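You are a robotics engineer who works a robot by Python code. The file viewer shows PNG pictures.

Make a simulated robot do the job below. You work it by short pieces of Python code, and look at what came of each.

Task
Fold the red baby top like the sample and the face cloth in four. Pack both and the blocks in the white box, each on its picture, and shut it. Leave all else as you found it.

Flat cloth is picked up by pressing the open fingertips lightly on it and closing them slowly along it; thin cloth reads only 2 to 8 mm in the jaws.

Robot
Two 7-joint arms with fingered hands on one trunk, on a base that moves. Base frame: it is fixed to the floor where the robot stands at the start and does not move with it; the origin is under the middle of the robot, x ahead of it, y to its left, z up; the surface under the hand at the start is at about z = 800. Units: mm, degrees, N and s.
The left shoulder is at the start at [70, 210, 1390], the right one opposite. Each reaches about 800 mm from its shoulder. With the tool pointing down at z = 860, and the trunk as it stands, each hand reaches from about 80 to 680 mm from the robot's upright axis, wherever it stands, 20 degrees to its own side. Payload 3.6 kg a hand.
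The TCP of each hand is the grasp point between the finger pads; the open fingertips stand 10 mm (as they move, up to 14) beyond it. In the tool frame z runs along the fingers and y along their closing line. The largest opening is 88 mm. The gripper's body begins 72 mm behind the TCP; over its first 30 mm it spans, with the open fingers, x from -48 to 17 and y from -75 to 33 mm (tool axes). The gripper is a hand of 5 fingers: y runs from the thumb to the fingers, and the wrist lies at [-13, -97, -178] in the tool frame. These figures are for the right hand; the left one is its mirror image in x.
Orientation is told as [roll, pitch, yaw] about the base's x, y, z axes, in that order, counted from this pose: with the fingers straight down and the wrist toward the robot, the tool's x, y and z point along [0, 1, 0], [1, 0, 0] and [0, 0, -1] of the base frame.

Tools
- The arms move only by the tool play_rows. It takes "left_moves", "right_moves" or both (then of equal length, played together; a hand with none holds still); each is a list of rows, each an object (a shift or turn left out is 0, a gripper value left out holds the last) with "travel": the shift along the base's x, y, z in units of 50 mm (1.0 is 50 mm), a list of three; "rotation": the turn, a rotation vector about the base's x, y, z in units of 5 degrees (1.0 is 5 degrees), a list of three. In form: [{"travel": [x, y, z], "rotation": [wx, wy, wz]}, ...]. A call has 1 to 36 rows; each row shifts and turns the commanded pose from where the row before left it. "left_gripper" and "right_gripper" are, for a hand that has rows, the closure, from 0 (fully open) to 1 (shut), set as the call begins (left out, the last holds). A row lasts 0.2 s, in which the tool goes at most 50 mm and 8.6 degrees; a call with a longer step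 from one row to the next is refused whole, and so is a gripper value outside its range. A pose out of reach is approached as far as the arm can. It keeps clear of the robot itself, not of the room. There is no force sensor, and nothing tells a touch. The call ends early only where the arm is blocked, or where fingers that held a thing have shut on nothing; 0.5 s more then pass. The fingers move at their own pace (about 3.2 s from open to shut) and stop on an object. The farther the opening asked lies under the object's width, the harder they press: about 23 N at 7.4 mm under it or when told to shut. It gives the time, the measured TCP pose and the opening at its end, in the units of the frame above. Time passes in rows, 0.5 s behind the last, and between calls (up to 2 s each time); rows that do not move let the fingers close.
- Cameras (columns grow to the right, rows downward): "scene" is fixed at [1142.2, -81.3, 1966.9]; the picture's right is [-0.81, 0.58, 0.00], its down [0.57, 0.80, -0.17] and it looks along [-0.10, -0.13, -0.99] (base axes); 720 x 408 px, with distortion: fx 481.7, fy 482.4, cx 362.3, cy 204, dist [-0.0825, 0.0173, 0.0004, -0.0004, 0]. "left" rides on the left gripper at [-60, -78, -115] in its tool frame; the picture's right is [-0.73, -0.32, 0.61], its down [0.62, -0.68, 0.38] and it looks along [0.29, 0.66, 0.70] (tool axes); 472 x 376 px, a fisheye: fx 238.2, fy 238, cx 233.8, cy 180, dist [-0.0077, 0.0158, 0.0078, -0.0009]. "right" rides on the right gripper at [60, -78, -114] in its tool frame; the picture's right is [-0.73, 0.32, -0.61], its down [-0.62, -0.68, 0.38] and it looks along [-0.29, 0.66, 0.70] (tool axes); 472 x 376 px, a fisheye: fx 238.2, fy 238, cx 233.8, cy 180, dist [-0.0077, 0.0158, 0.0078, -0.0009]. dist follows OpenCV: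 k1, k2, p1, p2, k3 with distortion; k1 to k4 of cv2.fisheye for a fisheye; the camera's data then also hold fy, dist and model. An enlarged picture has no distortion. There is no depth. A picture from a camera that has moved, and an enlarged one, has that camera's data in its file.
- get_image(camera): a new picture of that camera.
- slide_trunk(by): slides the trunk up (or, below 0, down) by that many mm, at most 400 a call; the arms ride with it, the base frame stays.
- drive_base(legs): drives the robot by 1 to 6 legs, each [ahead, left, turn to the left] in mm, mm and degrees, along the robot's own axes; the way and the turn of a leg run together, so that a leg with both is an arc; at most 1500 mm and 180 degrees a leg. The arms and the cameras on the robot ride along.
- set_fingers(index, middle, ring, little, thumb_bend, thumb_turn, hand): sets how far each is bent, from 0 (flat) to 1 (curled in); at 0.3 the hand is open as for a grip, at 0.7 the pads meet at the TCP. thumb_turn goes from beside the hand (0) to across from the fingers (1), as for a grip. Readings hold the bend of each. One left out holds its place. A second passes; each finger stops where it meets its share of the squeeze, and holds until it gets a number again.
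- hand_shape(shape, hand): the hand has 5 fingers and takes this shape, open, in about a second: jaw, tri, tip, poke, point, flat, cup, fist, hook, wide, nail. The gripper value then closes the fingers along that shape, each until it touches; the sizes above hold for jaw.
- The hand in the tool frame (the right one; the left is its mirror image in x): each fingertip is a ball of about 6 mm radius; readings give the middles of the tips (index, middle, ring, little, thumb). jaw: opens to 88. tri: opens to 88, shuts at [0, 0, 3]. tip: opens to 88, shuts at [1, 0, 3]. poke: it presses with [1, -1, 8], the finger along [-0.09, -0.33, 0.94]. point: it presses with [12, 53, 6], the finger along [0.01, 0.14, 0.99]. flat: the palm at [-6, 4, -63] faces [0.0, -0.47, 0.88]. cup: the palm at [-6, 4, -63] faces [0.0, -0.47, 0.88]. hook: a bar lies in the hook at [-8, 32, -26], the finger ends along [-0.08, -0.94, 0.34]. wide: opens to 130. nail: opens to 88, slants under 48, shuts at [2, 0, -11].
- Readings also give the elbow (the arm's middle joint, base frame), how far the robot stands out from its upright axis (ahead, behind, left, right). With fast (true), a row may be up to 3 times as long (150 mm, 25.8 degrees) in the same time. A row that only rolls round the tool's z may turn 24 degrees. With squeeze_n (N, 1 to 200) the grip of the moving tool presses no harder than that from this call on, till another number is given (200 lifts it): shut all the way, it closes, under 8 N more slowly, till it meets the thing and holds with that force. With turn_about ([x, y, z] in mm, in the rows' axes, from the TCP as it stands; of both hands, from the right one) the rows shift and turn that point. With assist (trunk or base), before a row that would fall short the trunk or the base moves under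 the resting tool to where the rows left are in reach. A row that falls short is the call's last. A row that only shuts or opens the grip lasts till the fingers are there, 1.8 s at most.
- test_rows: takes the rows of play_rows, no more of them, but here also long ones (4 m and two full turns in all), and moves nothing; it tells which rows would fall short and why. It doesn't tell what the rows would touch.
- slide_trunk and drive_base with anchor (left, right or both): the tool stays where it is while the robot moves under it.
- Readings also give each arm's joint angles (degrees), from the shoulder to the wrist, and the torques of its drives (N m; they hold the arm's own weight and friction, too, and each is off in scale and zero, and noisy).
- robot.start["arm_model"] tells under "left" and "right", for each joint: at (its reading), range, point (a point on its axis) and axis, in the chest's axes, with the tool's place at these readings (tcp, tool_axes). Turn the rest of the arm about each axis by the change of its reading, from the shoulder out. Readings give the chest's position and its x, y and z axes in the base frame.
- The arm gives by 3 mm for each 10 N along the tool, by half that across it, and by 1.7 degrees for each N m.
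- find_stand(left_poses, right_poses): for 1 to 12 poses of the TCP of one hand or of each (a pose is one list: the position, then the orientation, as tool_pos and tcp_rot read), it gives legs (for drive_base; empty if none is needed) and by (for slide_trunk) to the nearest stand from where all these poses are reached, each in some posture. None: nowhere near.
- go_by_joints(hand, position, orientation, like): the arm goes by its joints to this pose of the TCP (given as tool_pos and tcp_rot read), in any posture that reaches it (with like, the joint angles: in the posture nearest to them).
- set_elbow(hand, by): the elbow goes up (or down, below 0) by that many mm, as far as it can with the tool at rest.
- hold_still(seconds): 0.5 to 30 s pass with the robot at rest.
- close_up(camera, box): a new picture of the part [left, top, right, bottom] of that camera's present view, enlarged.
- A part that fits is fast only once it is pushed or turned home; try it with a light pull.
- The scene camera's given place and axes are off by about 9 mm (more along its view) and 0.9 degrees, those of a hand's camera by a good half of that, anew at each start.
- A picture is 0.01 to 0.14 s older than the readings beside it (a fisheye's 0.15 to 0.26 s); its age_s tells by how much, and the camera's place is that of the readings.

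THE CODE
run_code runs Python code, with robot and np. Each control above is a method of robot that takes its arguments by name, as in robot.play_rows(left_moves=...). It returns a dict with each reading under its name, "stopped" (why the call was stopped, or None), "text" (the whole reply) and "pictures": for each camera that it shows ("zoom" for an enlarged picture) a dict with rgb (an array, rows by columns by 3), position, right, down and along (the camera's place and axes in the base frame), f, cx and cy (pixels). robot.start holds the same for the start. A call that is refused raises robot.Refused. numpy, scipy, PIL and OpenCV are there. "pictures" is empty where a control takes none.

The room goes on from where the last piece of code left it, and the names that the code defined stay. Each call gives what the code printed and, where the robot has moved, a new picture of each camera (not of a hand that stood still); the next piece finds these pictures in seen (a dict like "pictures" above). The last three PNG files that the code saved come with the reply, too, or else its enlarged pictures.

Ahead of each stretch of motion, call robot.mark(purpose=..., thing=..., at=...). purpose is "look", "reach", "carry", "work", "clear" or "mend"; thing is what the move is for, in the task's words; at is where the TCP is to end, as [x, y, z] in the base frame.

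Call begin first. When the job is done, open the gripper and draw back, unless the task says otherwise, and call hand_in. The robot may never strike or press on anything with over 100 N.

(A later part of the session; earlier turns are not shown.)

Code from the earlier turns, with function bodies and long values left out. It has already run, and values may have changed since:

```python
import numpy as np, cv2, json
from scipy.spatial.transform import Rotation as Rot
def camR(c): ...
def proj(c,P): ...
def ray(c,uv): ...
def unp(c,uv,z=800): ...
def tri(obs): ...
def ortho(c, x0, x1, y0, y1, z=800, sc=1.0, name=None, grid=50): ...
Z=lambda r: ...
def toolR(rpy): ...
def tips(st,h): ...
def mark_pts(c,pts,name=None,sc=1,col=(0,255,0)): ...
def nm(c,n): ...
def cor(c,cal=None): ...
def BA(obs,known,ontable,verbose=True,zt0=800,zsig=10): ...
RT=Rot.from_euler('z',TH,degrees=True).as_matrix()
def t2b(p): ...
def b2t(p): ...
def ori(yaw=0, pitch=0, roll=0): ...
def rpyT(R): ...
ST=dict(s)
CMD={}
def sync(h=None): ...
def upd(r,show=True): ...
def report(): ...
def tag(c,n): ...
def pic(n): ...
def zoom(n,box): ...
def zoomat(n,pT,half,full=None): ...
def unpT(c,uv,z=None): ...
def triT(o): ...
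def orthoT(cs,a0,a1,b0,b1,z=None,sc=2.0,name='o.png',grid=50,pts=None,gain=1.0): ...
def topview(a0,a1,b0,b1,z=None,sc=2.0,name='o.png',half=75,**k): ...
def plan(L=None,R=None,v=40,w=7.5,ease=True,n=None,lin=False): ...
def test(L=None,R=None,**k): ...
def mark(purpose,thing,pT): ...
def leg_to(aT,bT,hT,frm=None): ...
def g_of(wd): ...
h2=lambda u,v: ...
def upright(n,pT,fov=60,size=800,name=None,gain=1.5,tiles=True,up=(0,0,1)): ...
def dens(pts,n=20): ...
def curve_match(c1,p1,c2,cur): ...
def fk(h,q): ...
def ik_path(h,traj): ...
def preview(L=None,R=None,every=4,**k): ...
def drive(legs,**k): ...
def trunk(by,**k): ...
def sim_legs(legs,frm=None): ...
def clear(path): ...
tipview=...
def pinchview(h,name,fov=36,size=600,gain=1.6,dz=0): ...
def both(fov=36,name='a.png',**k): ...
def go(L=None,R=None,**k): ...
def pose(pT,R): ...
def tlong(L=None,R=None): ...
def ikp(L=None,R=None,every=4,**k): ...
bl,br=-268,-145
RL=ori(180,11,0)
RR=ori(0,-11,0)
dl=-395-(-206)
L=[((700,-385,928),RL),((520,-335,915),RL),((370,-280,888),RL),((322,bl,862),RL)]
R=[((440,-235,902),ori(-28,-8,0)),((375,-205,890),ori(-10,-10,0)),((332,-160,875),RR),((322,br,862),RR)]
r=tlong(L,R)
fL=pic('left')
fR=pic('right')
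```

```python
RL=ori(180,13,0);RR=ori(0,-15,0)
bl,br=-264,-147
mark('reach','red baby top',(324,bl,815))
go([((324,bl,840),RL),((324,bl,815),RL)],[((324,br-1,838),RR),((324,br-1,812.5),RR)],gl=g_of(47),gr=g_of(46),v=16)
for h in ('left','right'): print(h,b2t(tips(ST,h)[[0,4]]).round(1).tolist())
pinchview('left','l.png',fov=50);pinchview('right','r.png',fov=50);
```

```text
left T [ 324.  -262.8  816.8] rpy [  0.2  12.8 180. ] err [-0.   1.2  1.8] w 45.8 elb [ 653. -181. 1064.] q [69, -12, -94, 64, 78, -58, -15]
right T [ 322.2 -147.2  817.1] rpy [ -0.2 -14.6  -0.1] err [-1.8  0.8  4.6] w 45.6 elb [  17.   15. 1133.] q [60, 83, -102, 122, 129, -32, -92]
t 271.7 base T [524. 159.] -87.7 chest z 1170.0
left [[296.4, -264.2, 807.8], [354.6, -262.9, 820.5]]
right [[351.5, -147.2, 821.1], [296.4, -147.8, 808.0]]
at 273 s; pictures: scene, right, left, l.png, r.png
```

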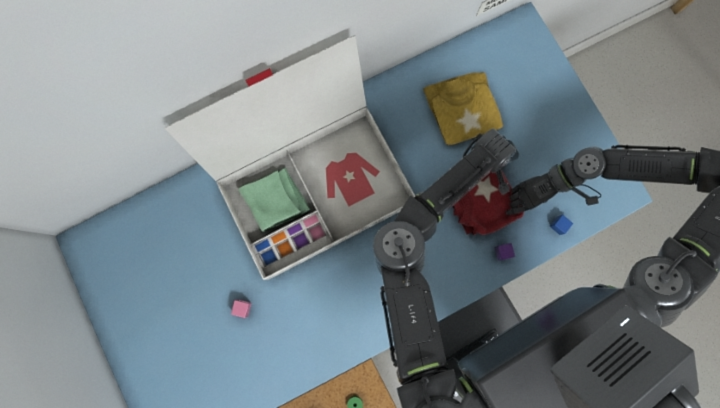

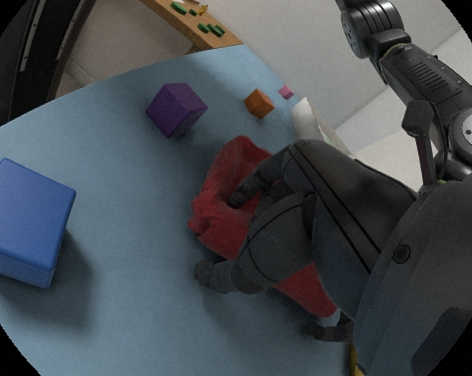

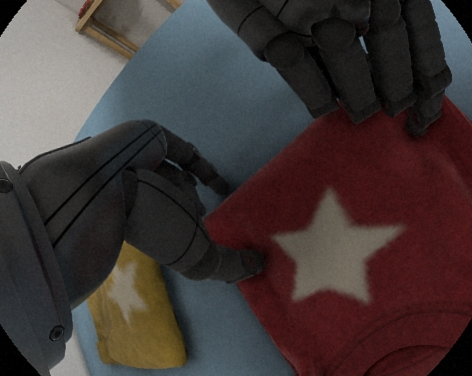

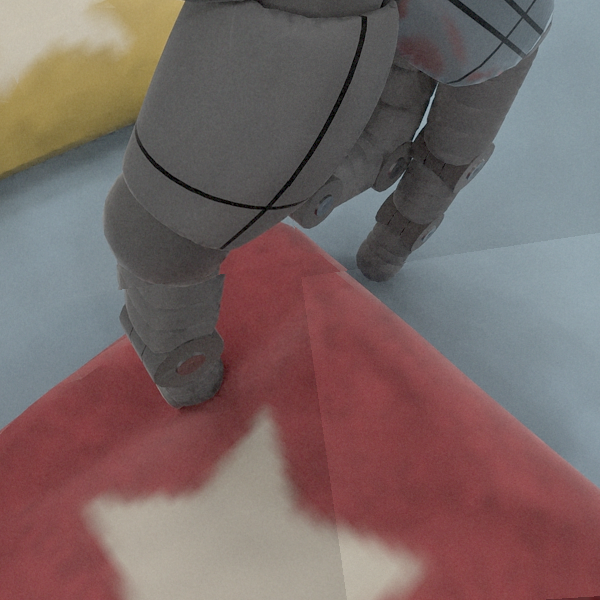

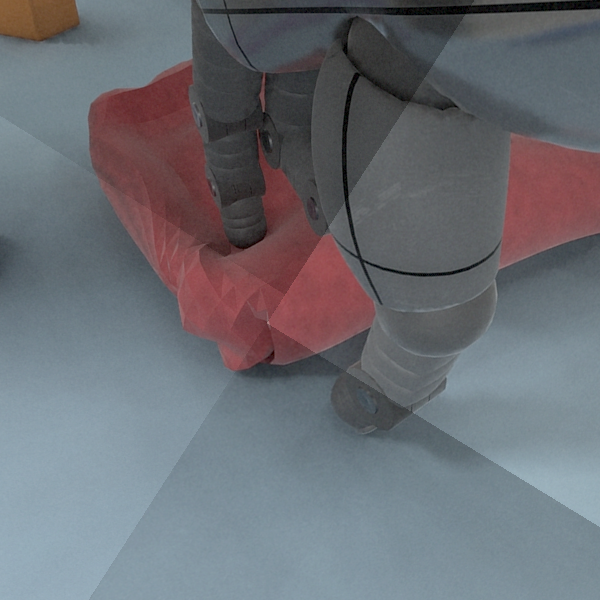

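```python
mark('work','red baby top',(324,bl,815))
go([(None,None)],[((324,br-1,813.5),None)],gl=1,gr=1,n=1,hold=7)
for h in ('left','right'): print(h,b2t(tips(ST,h)[[0,4]]).round(1).tolist())
pinchview('left','l.png',fov=50);pinchview('right','r.png',fov=50);
topview(200,520,-360,-60,z=815,sc=3)
```

```text
left T [ 324.4 -263.   816.2] rpy [1.0e-01 1.3e+01 1.8e+02] err [0.4 1.  1.2] w 1.8 elb [ 654. -182. 1064.] q [69, -12, -94, 65, 78, -58, -15]
right T [ 323.2 -146.6  815.1] rpy [  0.1 -15.3  -0.1] err [-0.8  1.4  1.6] w 4.8 elb [  18.   14. 1131.] q [59, 83, -102, 122, 131, -32, -93]
t 275.4 base T [524. 159.] -87.7 chest z 1169.6
left [[321.2, -262.0, 812.2], [338.1, -261.7, 816.1]]
right [[336.4, -146.5, 813.9], [312.2, -146.7, 809.3]]
at 277 s; pictures: scene, right, left, l.png, r.png, o.png
```

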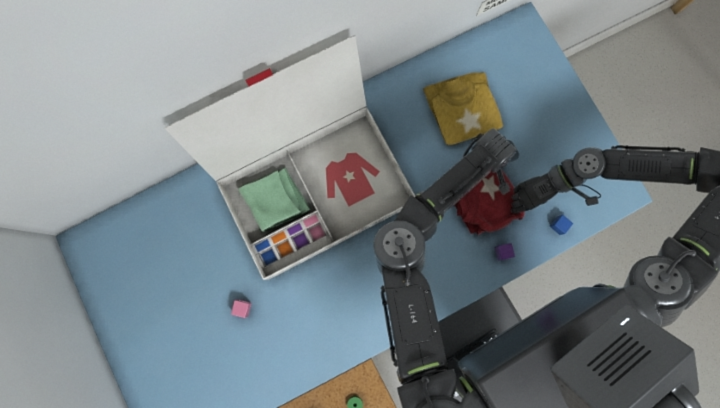

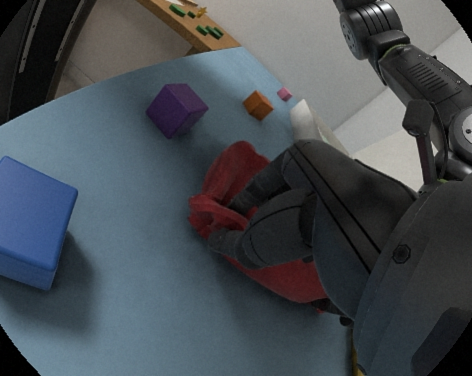

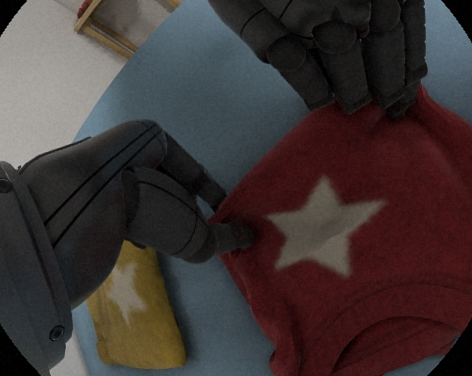

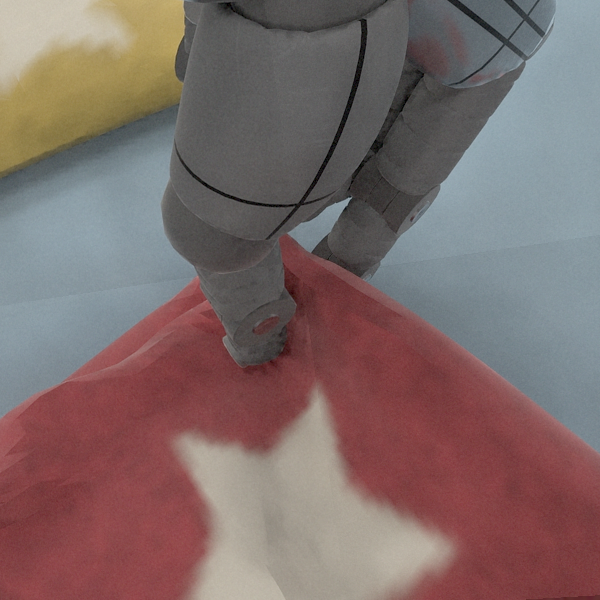

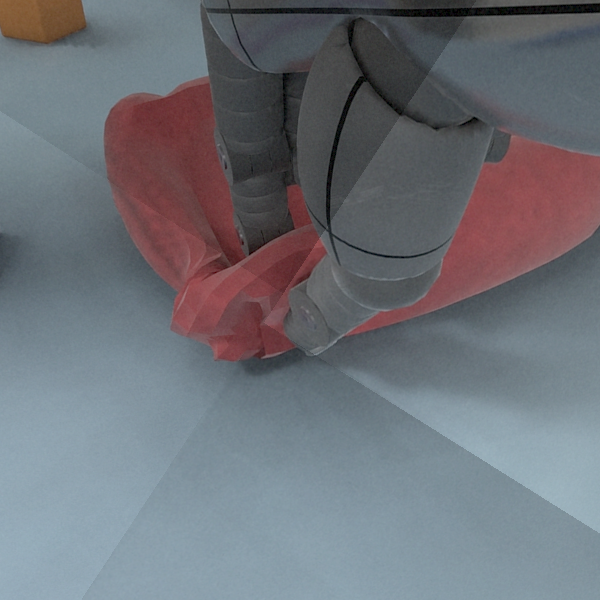

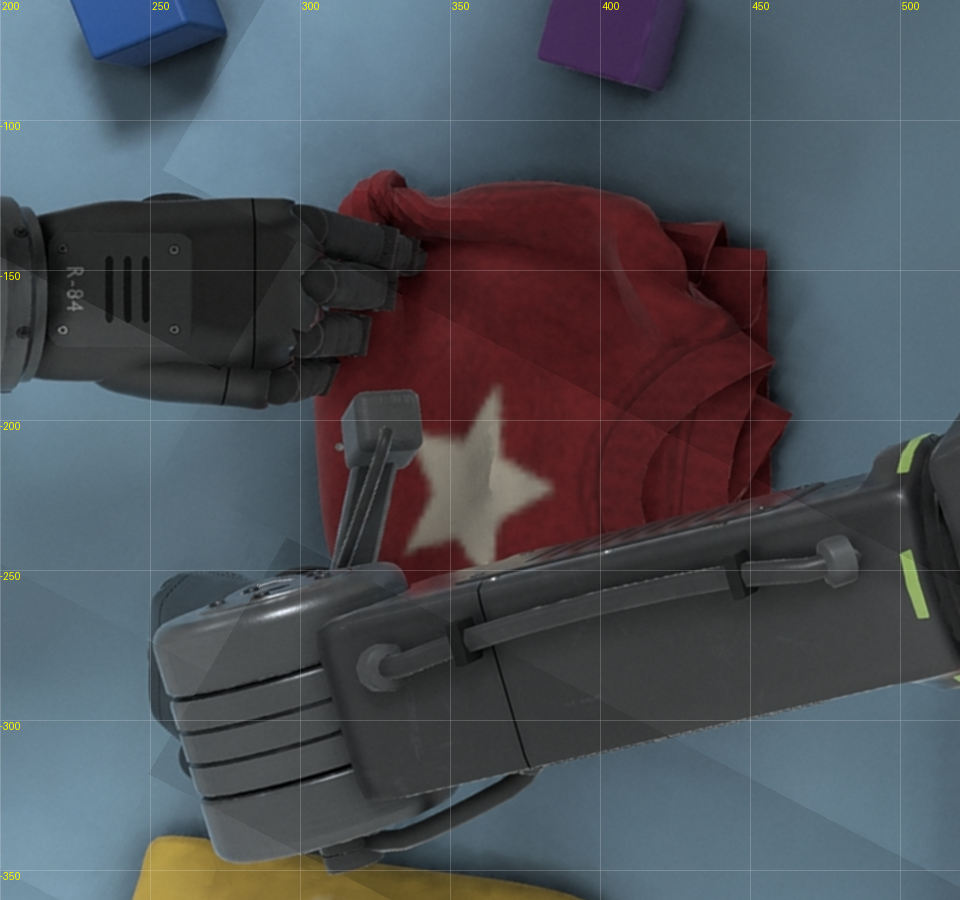

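```python
mark('carry','red baby top',(592,-453,828))
br=-148
go([((326,bl,835),None),((338,bl,875),None)],[((325,br,835),None),((337,br,875),None)],v=18)
for h in ('left','right'): print(h,b2t(tips(ST,h)[[0,4]]).round(1).tolist())
pinchview('left','l.png',fov=75,dz=-25,size=700);pinchview('right','r.png',fov=75,dz=-25,size=700);
topview(200,520,-360,-60,z=815,sc=3)
```

```text
left T [ 338.3 -263.6  874.6] rpy [1.00e-01 1.29e+01 1.80e+02] err [ 0.3  0.4 -0.4] w 0.0 elb [ 676. -196. 1090.] q [75, -8, -90, 74, 79, -64, -11]
right T [ 336.8 -146.9  875.2] rpy [  0.1 -15.2  -0.1] err [-0.2  1.1  0.2] w 1.2 elb [  12.   31. 1149.] q [64, 88, -97, 131, 124, -37, -78]
t 279.5 base T [524. 159.] -87.7 chest z 1169.6
left [[336.3, -262.0, 870.9], [350.8, -262.7, 874.1]]
right [[348.3, -146.1, 874.2], [331.2, -146.8, 872.0]]
at 284 s; pictures: scene, right, left, l.png, r.png, o.png
```

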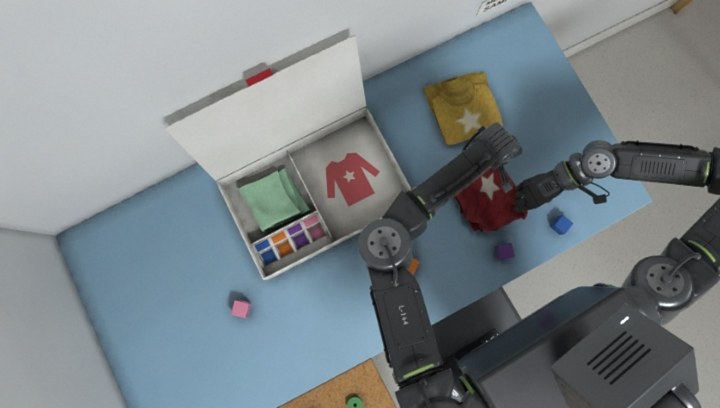

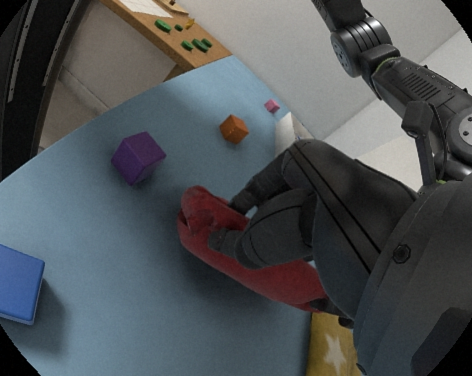

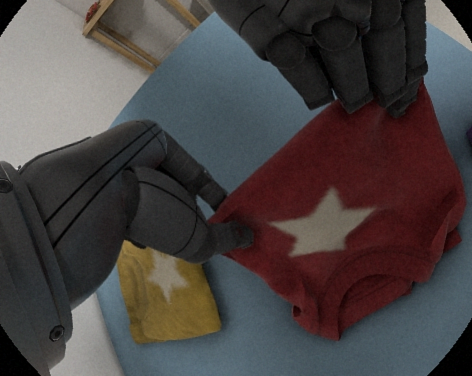

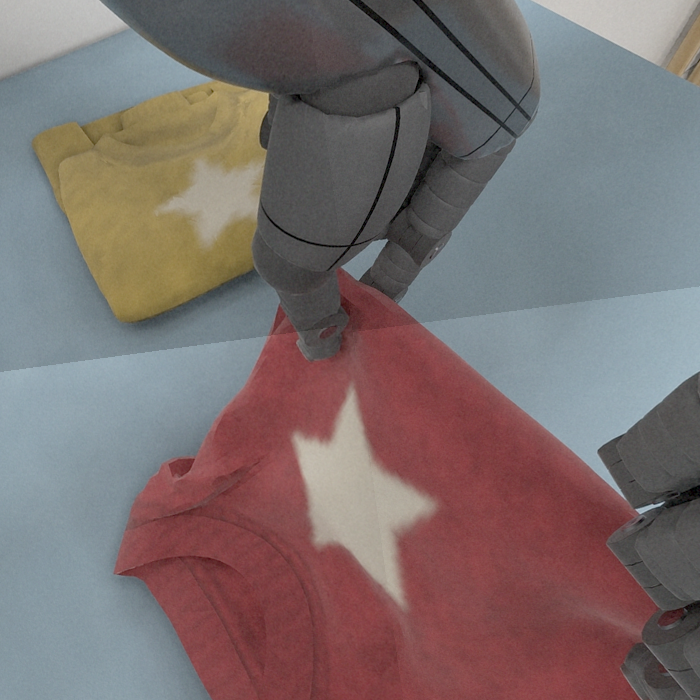

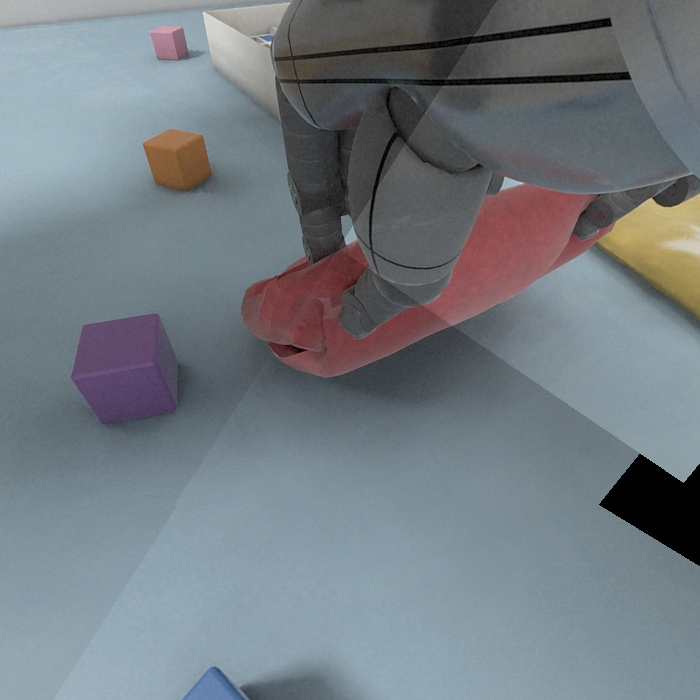

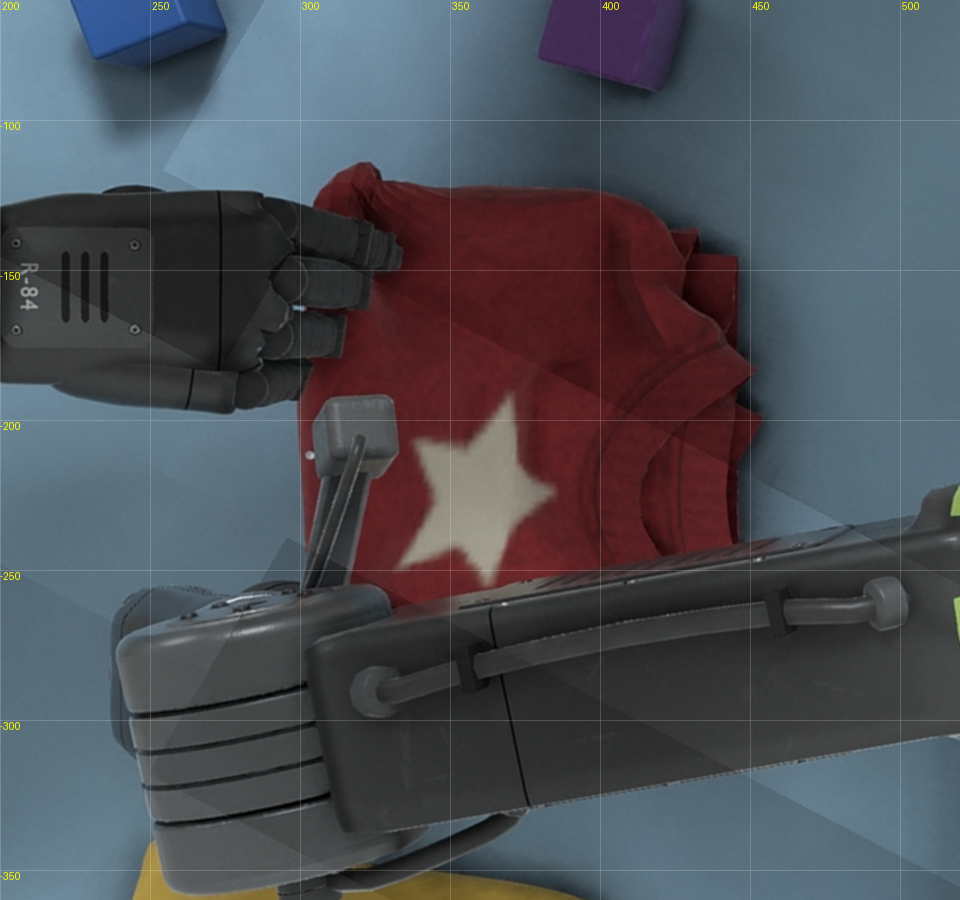

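```python
dl=-191
W=[(362,0,925),(405,-10,985),(470,-55,1025),(570,-150,1032),(660,dl,1022),(700,dl,985)]
L=[((a,bl+d,z),None) for a,d,z in W];R=[((a-1,br+d,z),None) for a,d,z in W]
r=tlong(L,R)
if 'every row' in r['text']:
    go(L,R,v=24,hold=1)
    pinchview('left','l.png',fov=85,dz=-60,size=800);pinchview('right','r.png',fov=85,dz=-60,size=800);
    topview(520,860,-560,-250,z=850,sc=2.8)
```

```text
every row is in reach
left fingertips at the last pose, as now bent (base frame): [[1050.0, -345.0, 982.0], [1042.0, -351.0, 1033.0], [1041.0, -365.0, 1040.0], [1039.0, -375.0, 1044.0], [1065.0, -347.0, 985.0]]
right fingertips at the last pose, as now bent (base frame): [[1080.0, -231.0, 985.0], [1054.0, -235.0, 1033.0], [1047.0, -249.0, 1038.0], [1045.0, -258.0, 1041.0], [1063.0, -230.0, 982.0]]
left T [ 702.  -455.4  985. ] rpy [1.00e-01 1.32e+01 1.80e+02] err [ 2.  -0.4  0. ] w 0.0 elb [ 852. -188. 1205.] q [98, 25, -106, 54, 126, -75, -69]
right T [ 698.8 -338.4  985.7] rpy [  0.1 -15.1  -0.1] err [-0.2  0.6  0.7] w 1.2 elb [ 291. -227. 1136.] q [83, 12, -87, 82, 105, -42, -28]
t 290.0 base T [524. 159.] -87.7 chest z 1169.5
at 291 s; pictures: scene, right, left, l.png, r.png, o.png
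```

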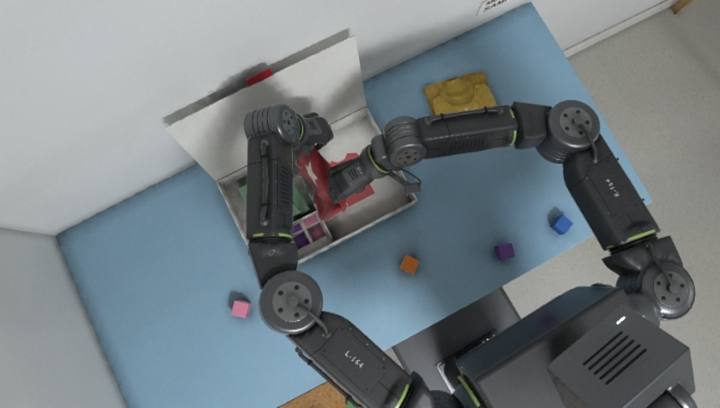

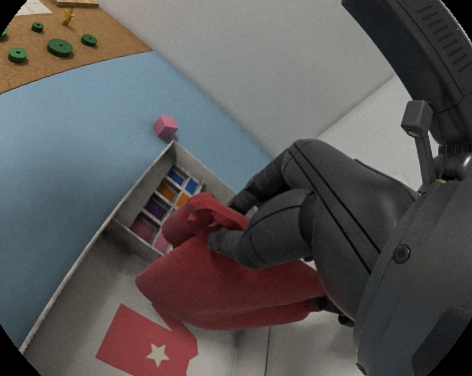

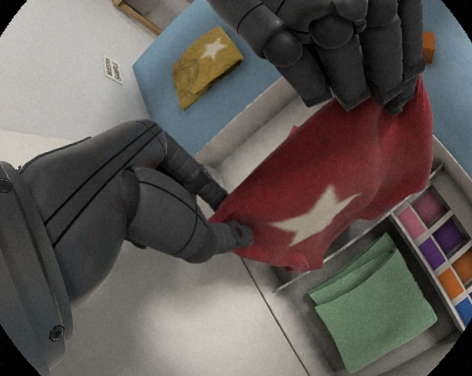

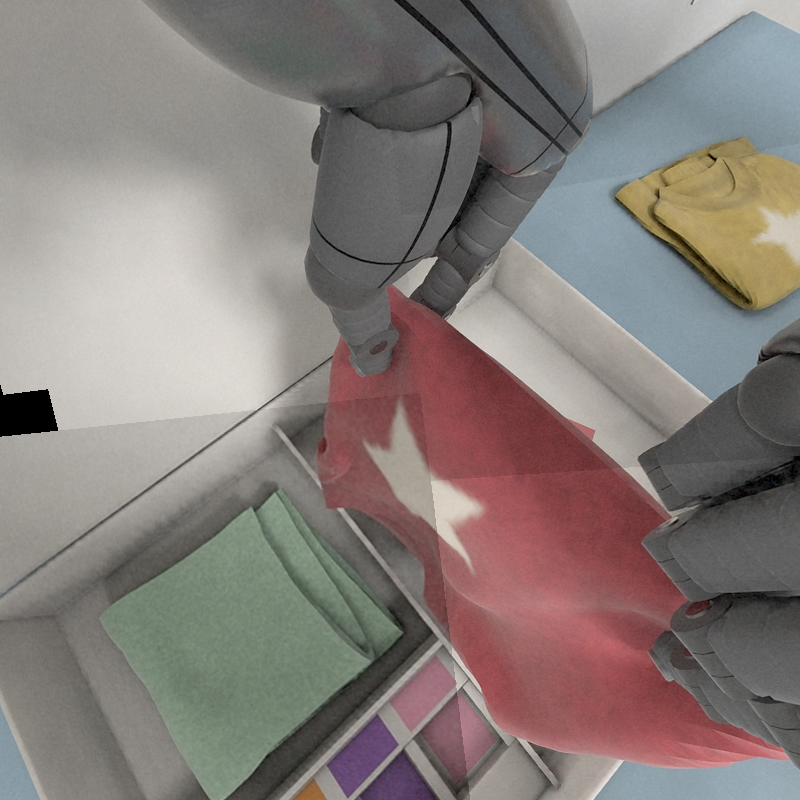

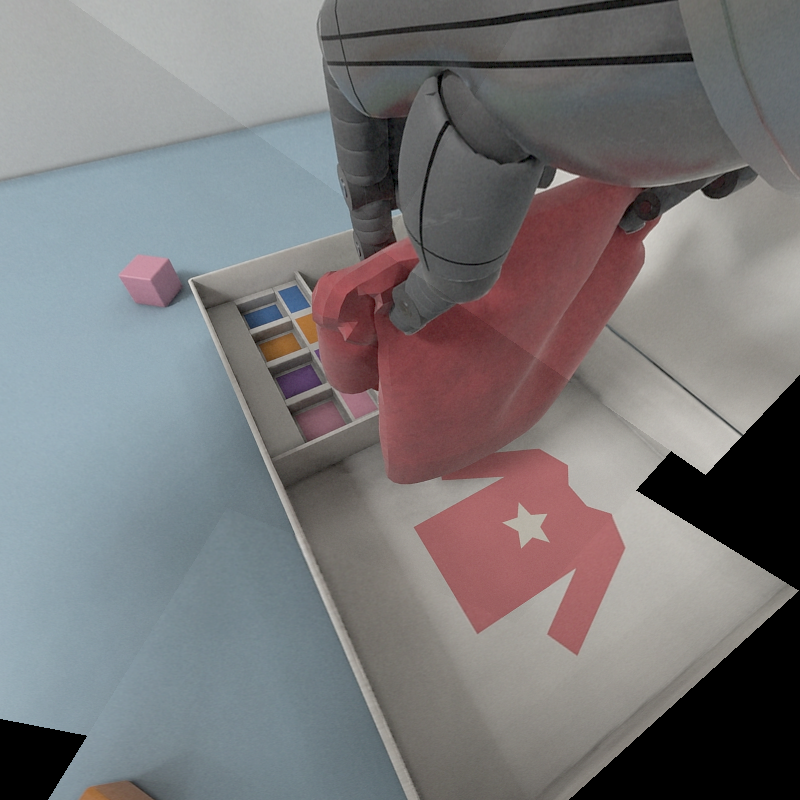

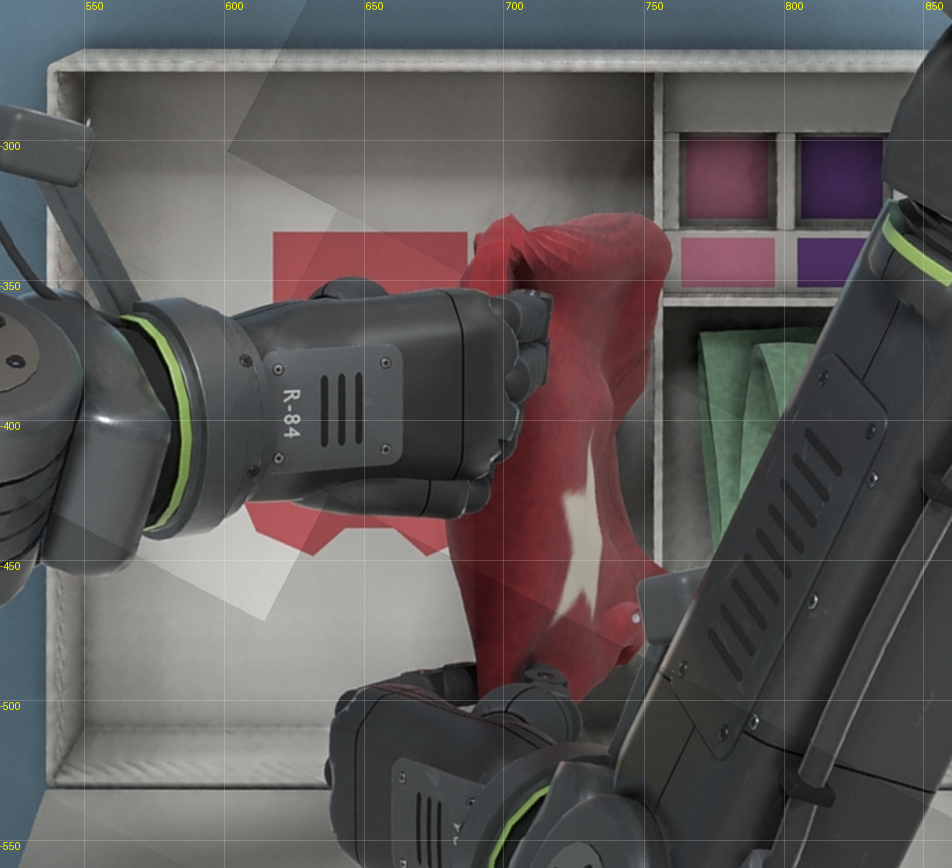

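```python
vR=upright('right',(700,-380,900),fov=60,size=1000,name='r.png',gain=1.7)
vL=upright('left',(730,-400,900),fov=70,size=1000,name='l.png',gain=1.7)
print(b2t(vR['position']),b2t(vL['position']))
```

```text
[ 594.48623893 -279.4446007  1083.23716277] [ 752.84914934 -396.19014122 1111.60768539]
at 291 s; pictures: r.png, l.png
```

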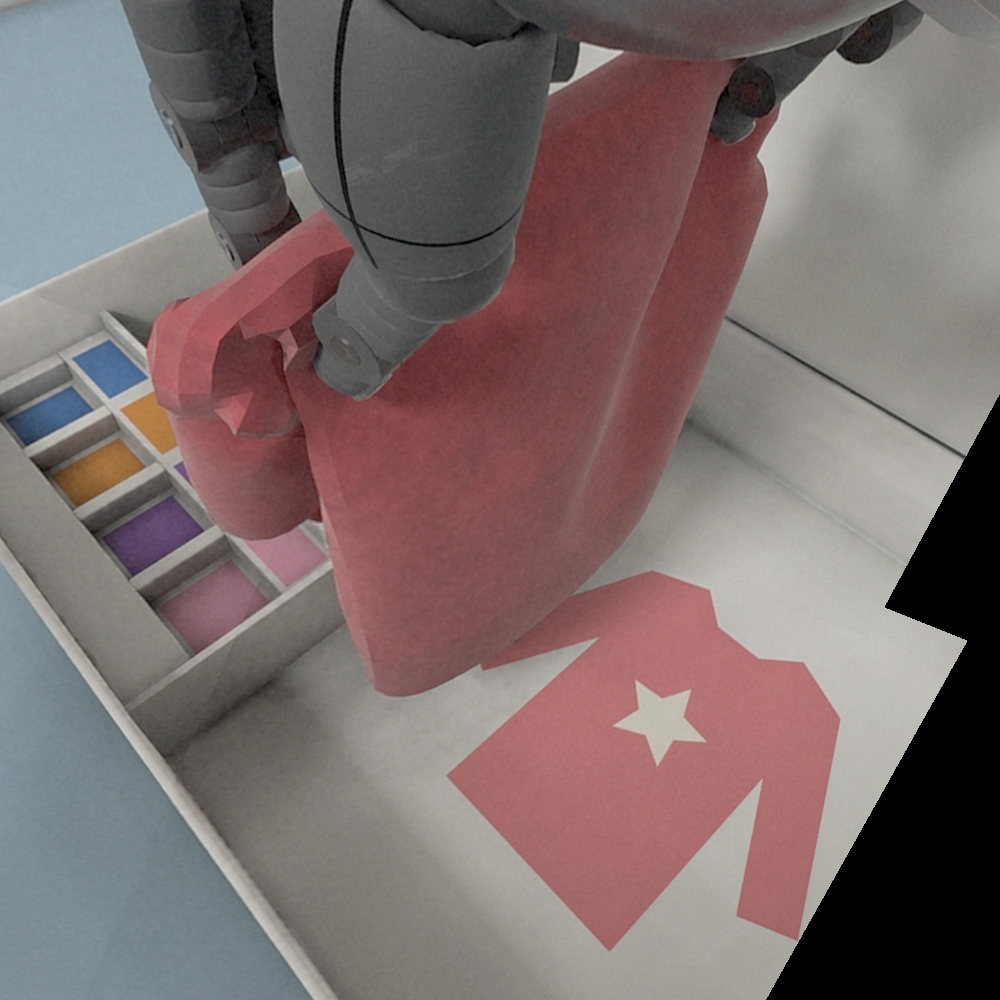

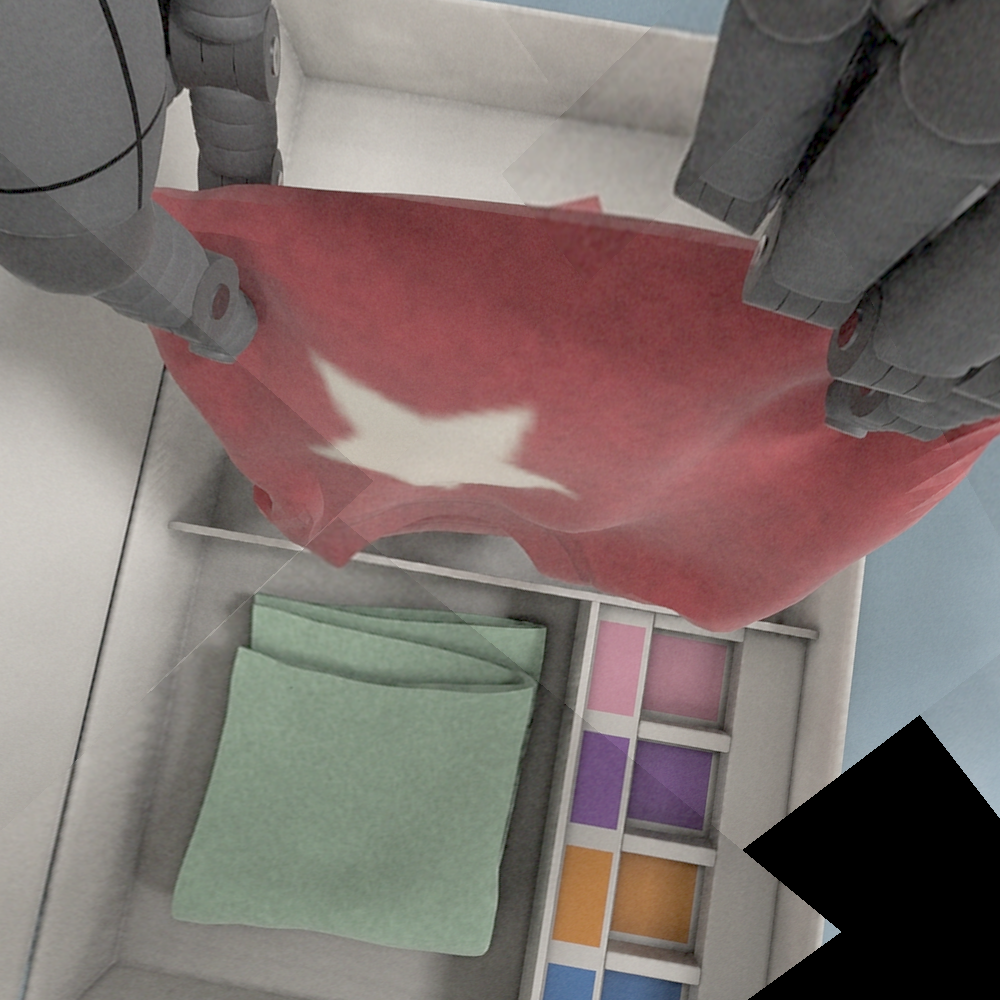

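```python
for uv in ((385,692),(420,693),(480,665),(560,607),(620,545),(655,490)):
    print(uv,[b2t(unp(vR,uv,z)).round().tolist() for z in (840,850,860)])
for uv in ((250,538),(200,490),(320,520)):
    print('collar half',uv,[b2t(unp(vR,uv,z)).round().tolist() for z in (880,895,910)])
for uv in ((342,566),(720,630),(560,580),(450,533)):
    print('L',uv,[b2t(unp(vL,uv,z)).round().tolist() for z in (870,890,910)])
```

```text
(385, 692) [[705.0, -336.0, 840.0], [700.0, -334.0, 850.0], [696.0, -331.0, 860.0]]
(420, 693) [[697.0, -343.0, 840.0], [693.0, -341.0, 850.0], [689.0, -338.0, 860.0]]
(480, 665) [[691.0, -363.0, 840.0], [687.0, -360.0, 850.0], [683.0, -356.0, 860.0]]
(560, 607) [[689.0, -396.0, 840.0], [685.0, -391.0, 850.0], [681.0, -387.0, 860.0]]
(620, 545) [[692.0, -429.0, 840.0], [688.0, -423.0, 850.0], [684.0, -417.0, 860.0]]
(655, 490) [[699.0, -457.0, 840.0], [695.0, -449.0, 850.0], [691.0, -442.0, 860.0]]
collar half (250, 538) [[751.0, -329.0, 880.0], [740.0, -325.0, 895.0], [728.0, -322.0, 910.0]]
collar half (200, 490) [[777.0, -328.0, 880.0], [763.0, -324.0, 895.0], [750.0, -321.0, 910.0]]
collar half (320, 520) [[743.0, -347.0, 880.0], [732.0, -342.0, 895.0], [721.0, -337.0, 910.0]]
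L (342, 566) [[758.0, -449.0, 870.0], [757.0, -445.0, 890.0], [757.0, -441.0, 910.0]]
L (720, 630) [[758.0, -321.0, 870.0], [757.0, -327.0, 890.0], [757.0, -333.0, 910.0]]
L (560, 580) [[750.0, -376.0, 870.0], [750.0, -378.0, 890.0], [751.0, -380.0, 910.0]]
L (450, 533) [[741.0, -415.0, 870.0], [742.0, -414.0, 890.0], [743.0, -412.0, 910.0]]
at 291 s; pictures: none, as the robot has not moved
```

```python
W=[(735,980),(742,957),(728,937),(690,912),(650,880),(628,860)]
L=[((a,bl+dl+2,z),None) for a,z in W];R=[((a-1,br+dl+2,z),None) for a,z in W]
r=tlong(L,R)
if 'every row' in r['text']:
    go(L,R,v=13)
    upright('right',(660,-380,830),fov=70,size=900,name='r.png',gain=1.7)
    upright('left',(690,-400,830),fov=75,size=900,name='l.png',gain=1.7)
    topview(520,860,-560,-250,z=820,sc=2.8)
```

```text
every row is in reach
left fingertips at the last pose, as now bent (base frame): [[980.0, -332.0, 857.0], [972.0, -339.0, 909.0], [970.0, -353.0, 915.0], [969.0, -362.0, 919.0], [994.0, -334.0, 860.0]]
right fingertips at the last pose, as now bent (base frame): [[1009.0, -219.0, 860.0], [983.0, -223.0, 908.0], [977.0, -236.0, 913.0], [974.0, -246.0, 917.0], [993.0, -217.0, 857.0]]
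left T [ 629.6 -452.8  860.2] rpy [1.00e-01 1.31e+01 1.80e+02] err [1.6 0.2 0.2] w 0.0 elb [ 799. -205. 1138.] q [86, 15, -108, 48, 124, -62, -69]
right T [ 625.9 -336.2  860.7] rpy [  0.1 -15.2  -0.1] err [-1.1  0.8  0.7] w 1.2 elb [ 237. -200. 1064.] q [69, 22, -89, 84, 105, -36, -44]
t 294.7 base T [524. 159.] -87.7 chest z 1169.0
at 295 s; pictures: scene, right, left, r.png, l.png, o.png
```

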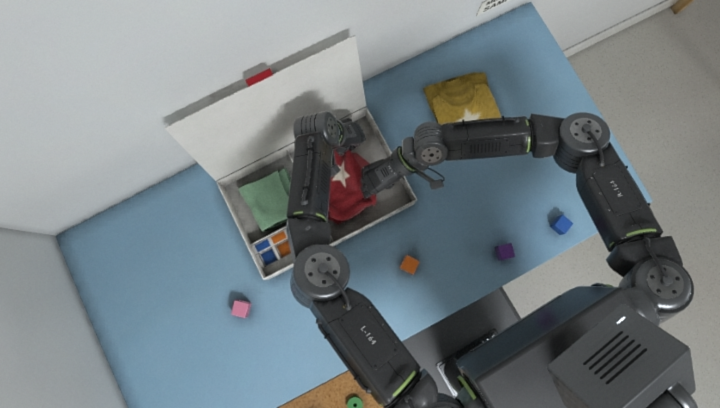

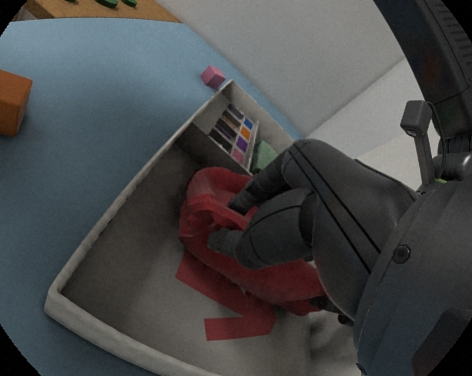

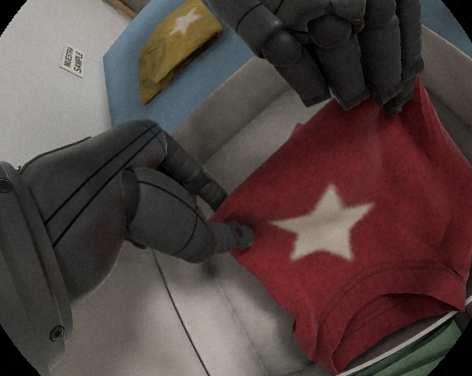

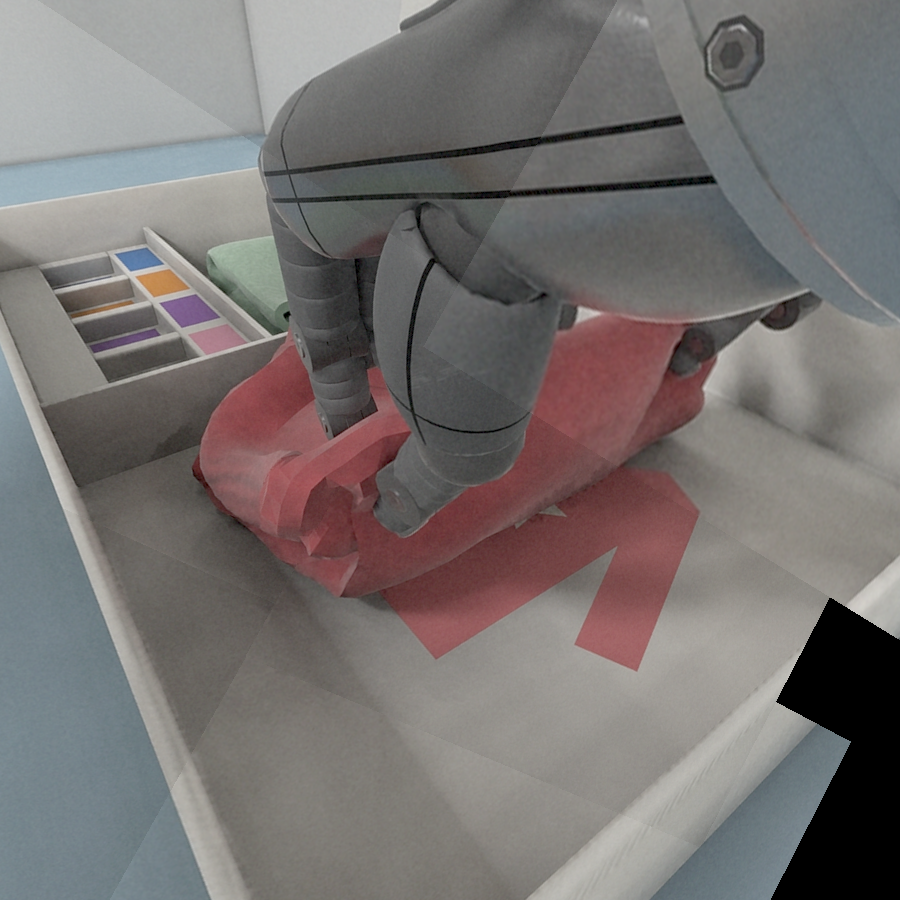

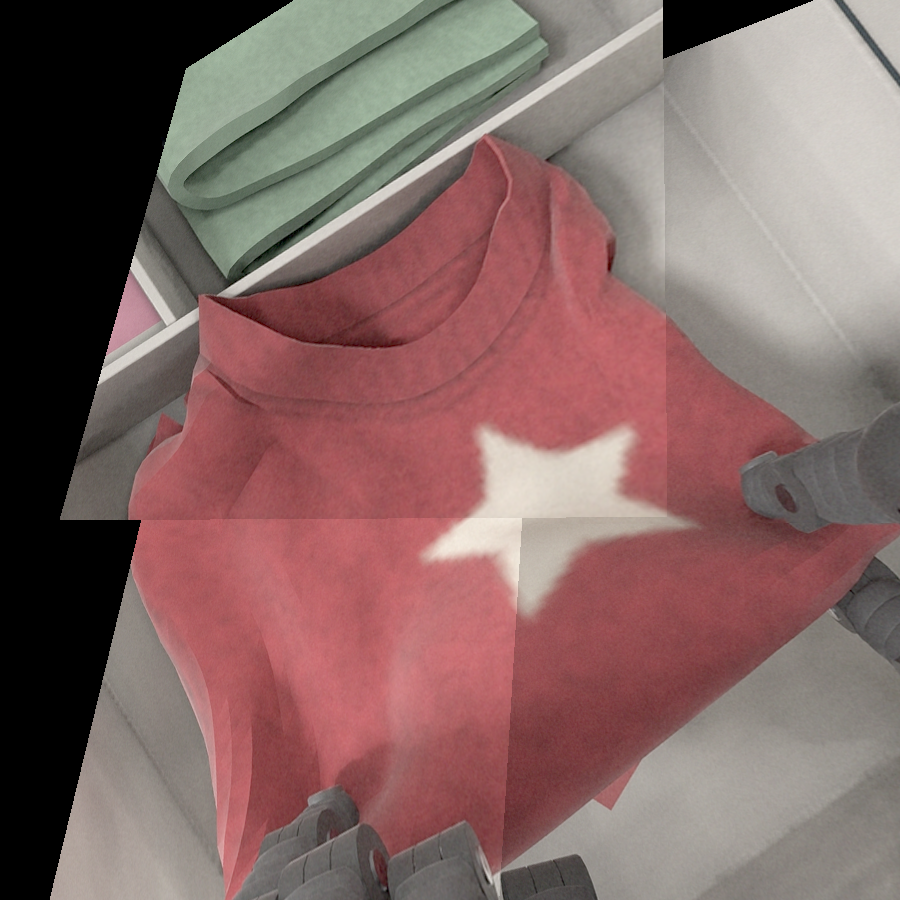

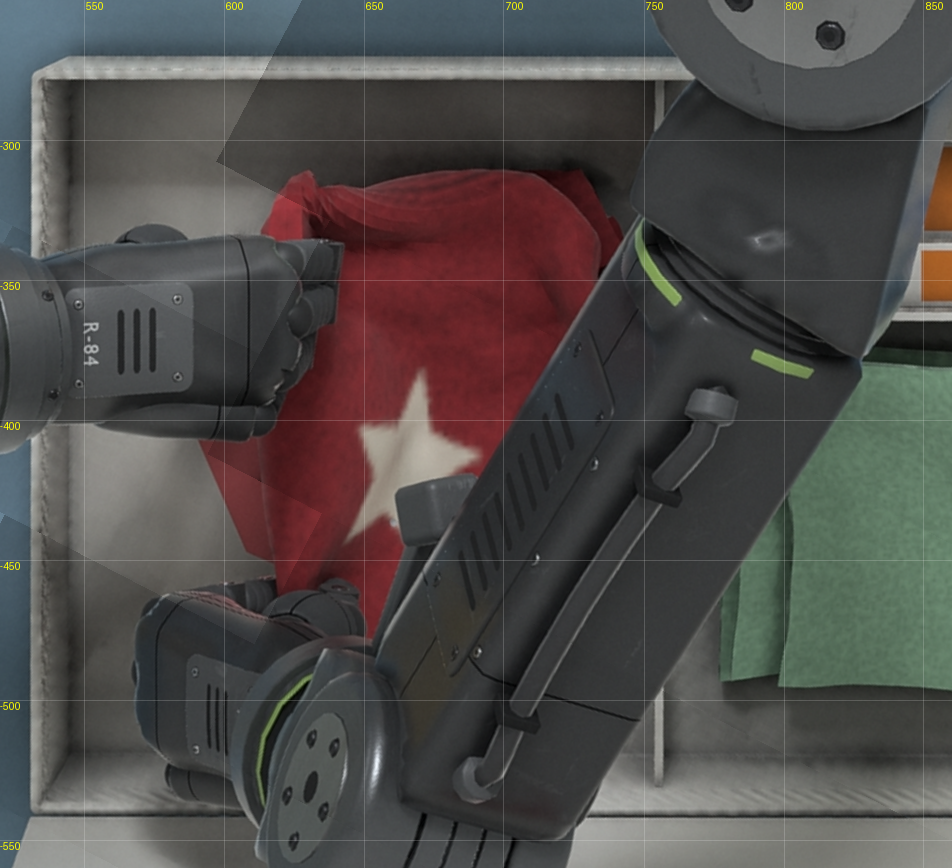

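```python
RL2=ori(180,2,0);RR2=ori(0,0,0)
L=[((608,-453,840),ori(180,6,0)),((595,-453,823),RL2)];R=[((608,-337,840),ori(0,-5,0)),((596,-337,822),RR2)]
r=tlong(L,R)
if 'every row' in r['text']:
    go(L,R,v=12,w=4)
    upright('right',(620,-360,830),fov=70,size=900,name='r.png',gain=1.7)
    upright('left',(640,-410,830),fov=75,size=900,name='l.png',gain=1.7)
    topview(520,860,-560,-250,z=820,sc=2.8)
```

```text
every row is in reach
left fingertips at the last pose, as now bent (base frame): [[946.0, -327.0, 820.0], [948.0, -335.0, 872.0], [948.0, -349.0, 878.0], [947.0, -359.0, 883.0], [961.0, -329.0, 821.0]]
right fingertips at the last pose, as now bent (base frame): [[978.0, -214.0, 819.0], [965.0, -220.0, 872.0], [960.0, -233.0, 878.0], [958.0, -243.0, 882.0], [961.0, -212.0, 821.0]]
left T [ 597.1 -453.   823.8] rpy [  0.2   2.1 180. ] err [2.1 0.  0.8] w 0.0 elb [ 783. -201. 1096.] q [77, 12, -101, 39, 128, -60, -79]
right T [ 595.7 -335.7  824.6] rpy [ 0.  -0.1 -0.2] err [-0.3  1.3  2.6] w 0.6 elb [ 251. -211. 1087.] q [75, 20, -99, 82, 98, -41, -34]
t 296.4 base T [524. 159.] -87.7 chest z 1169.5
at 304 s; pictures: scene, right, left, r.png, l.png, o.png
```

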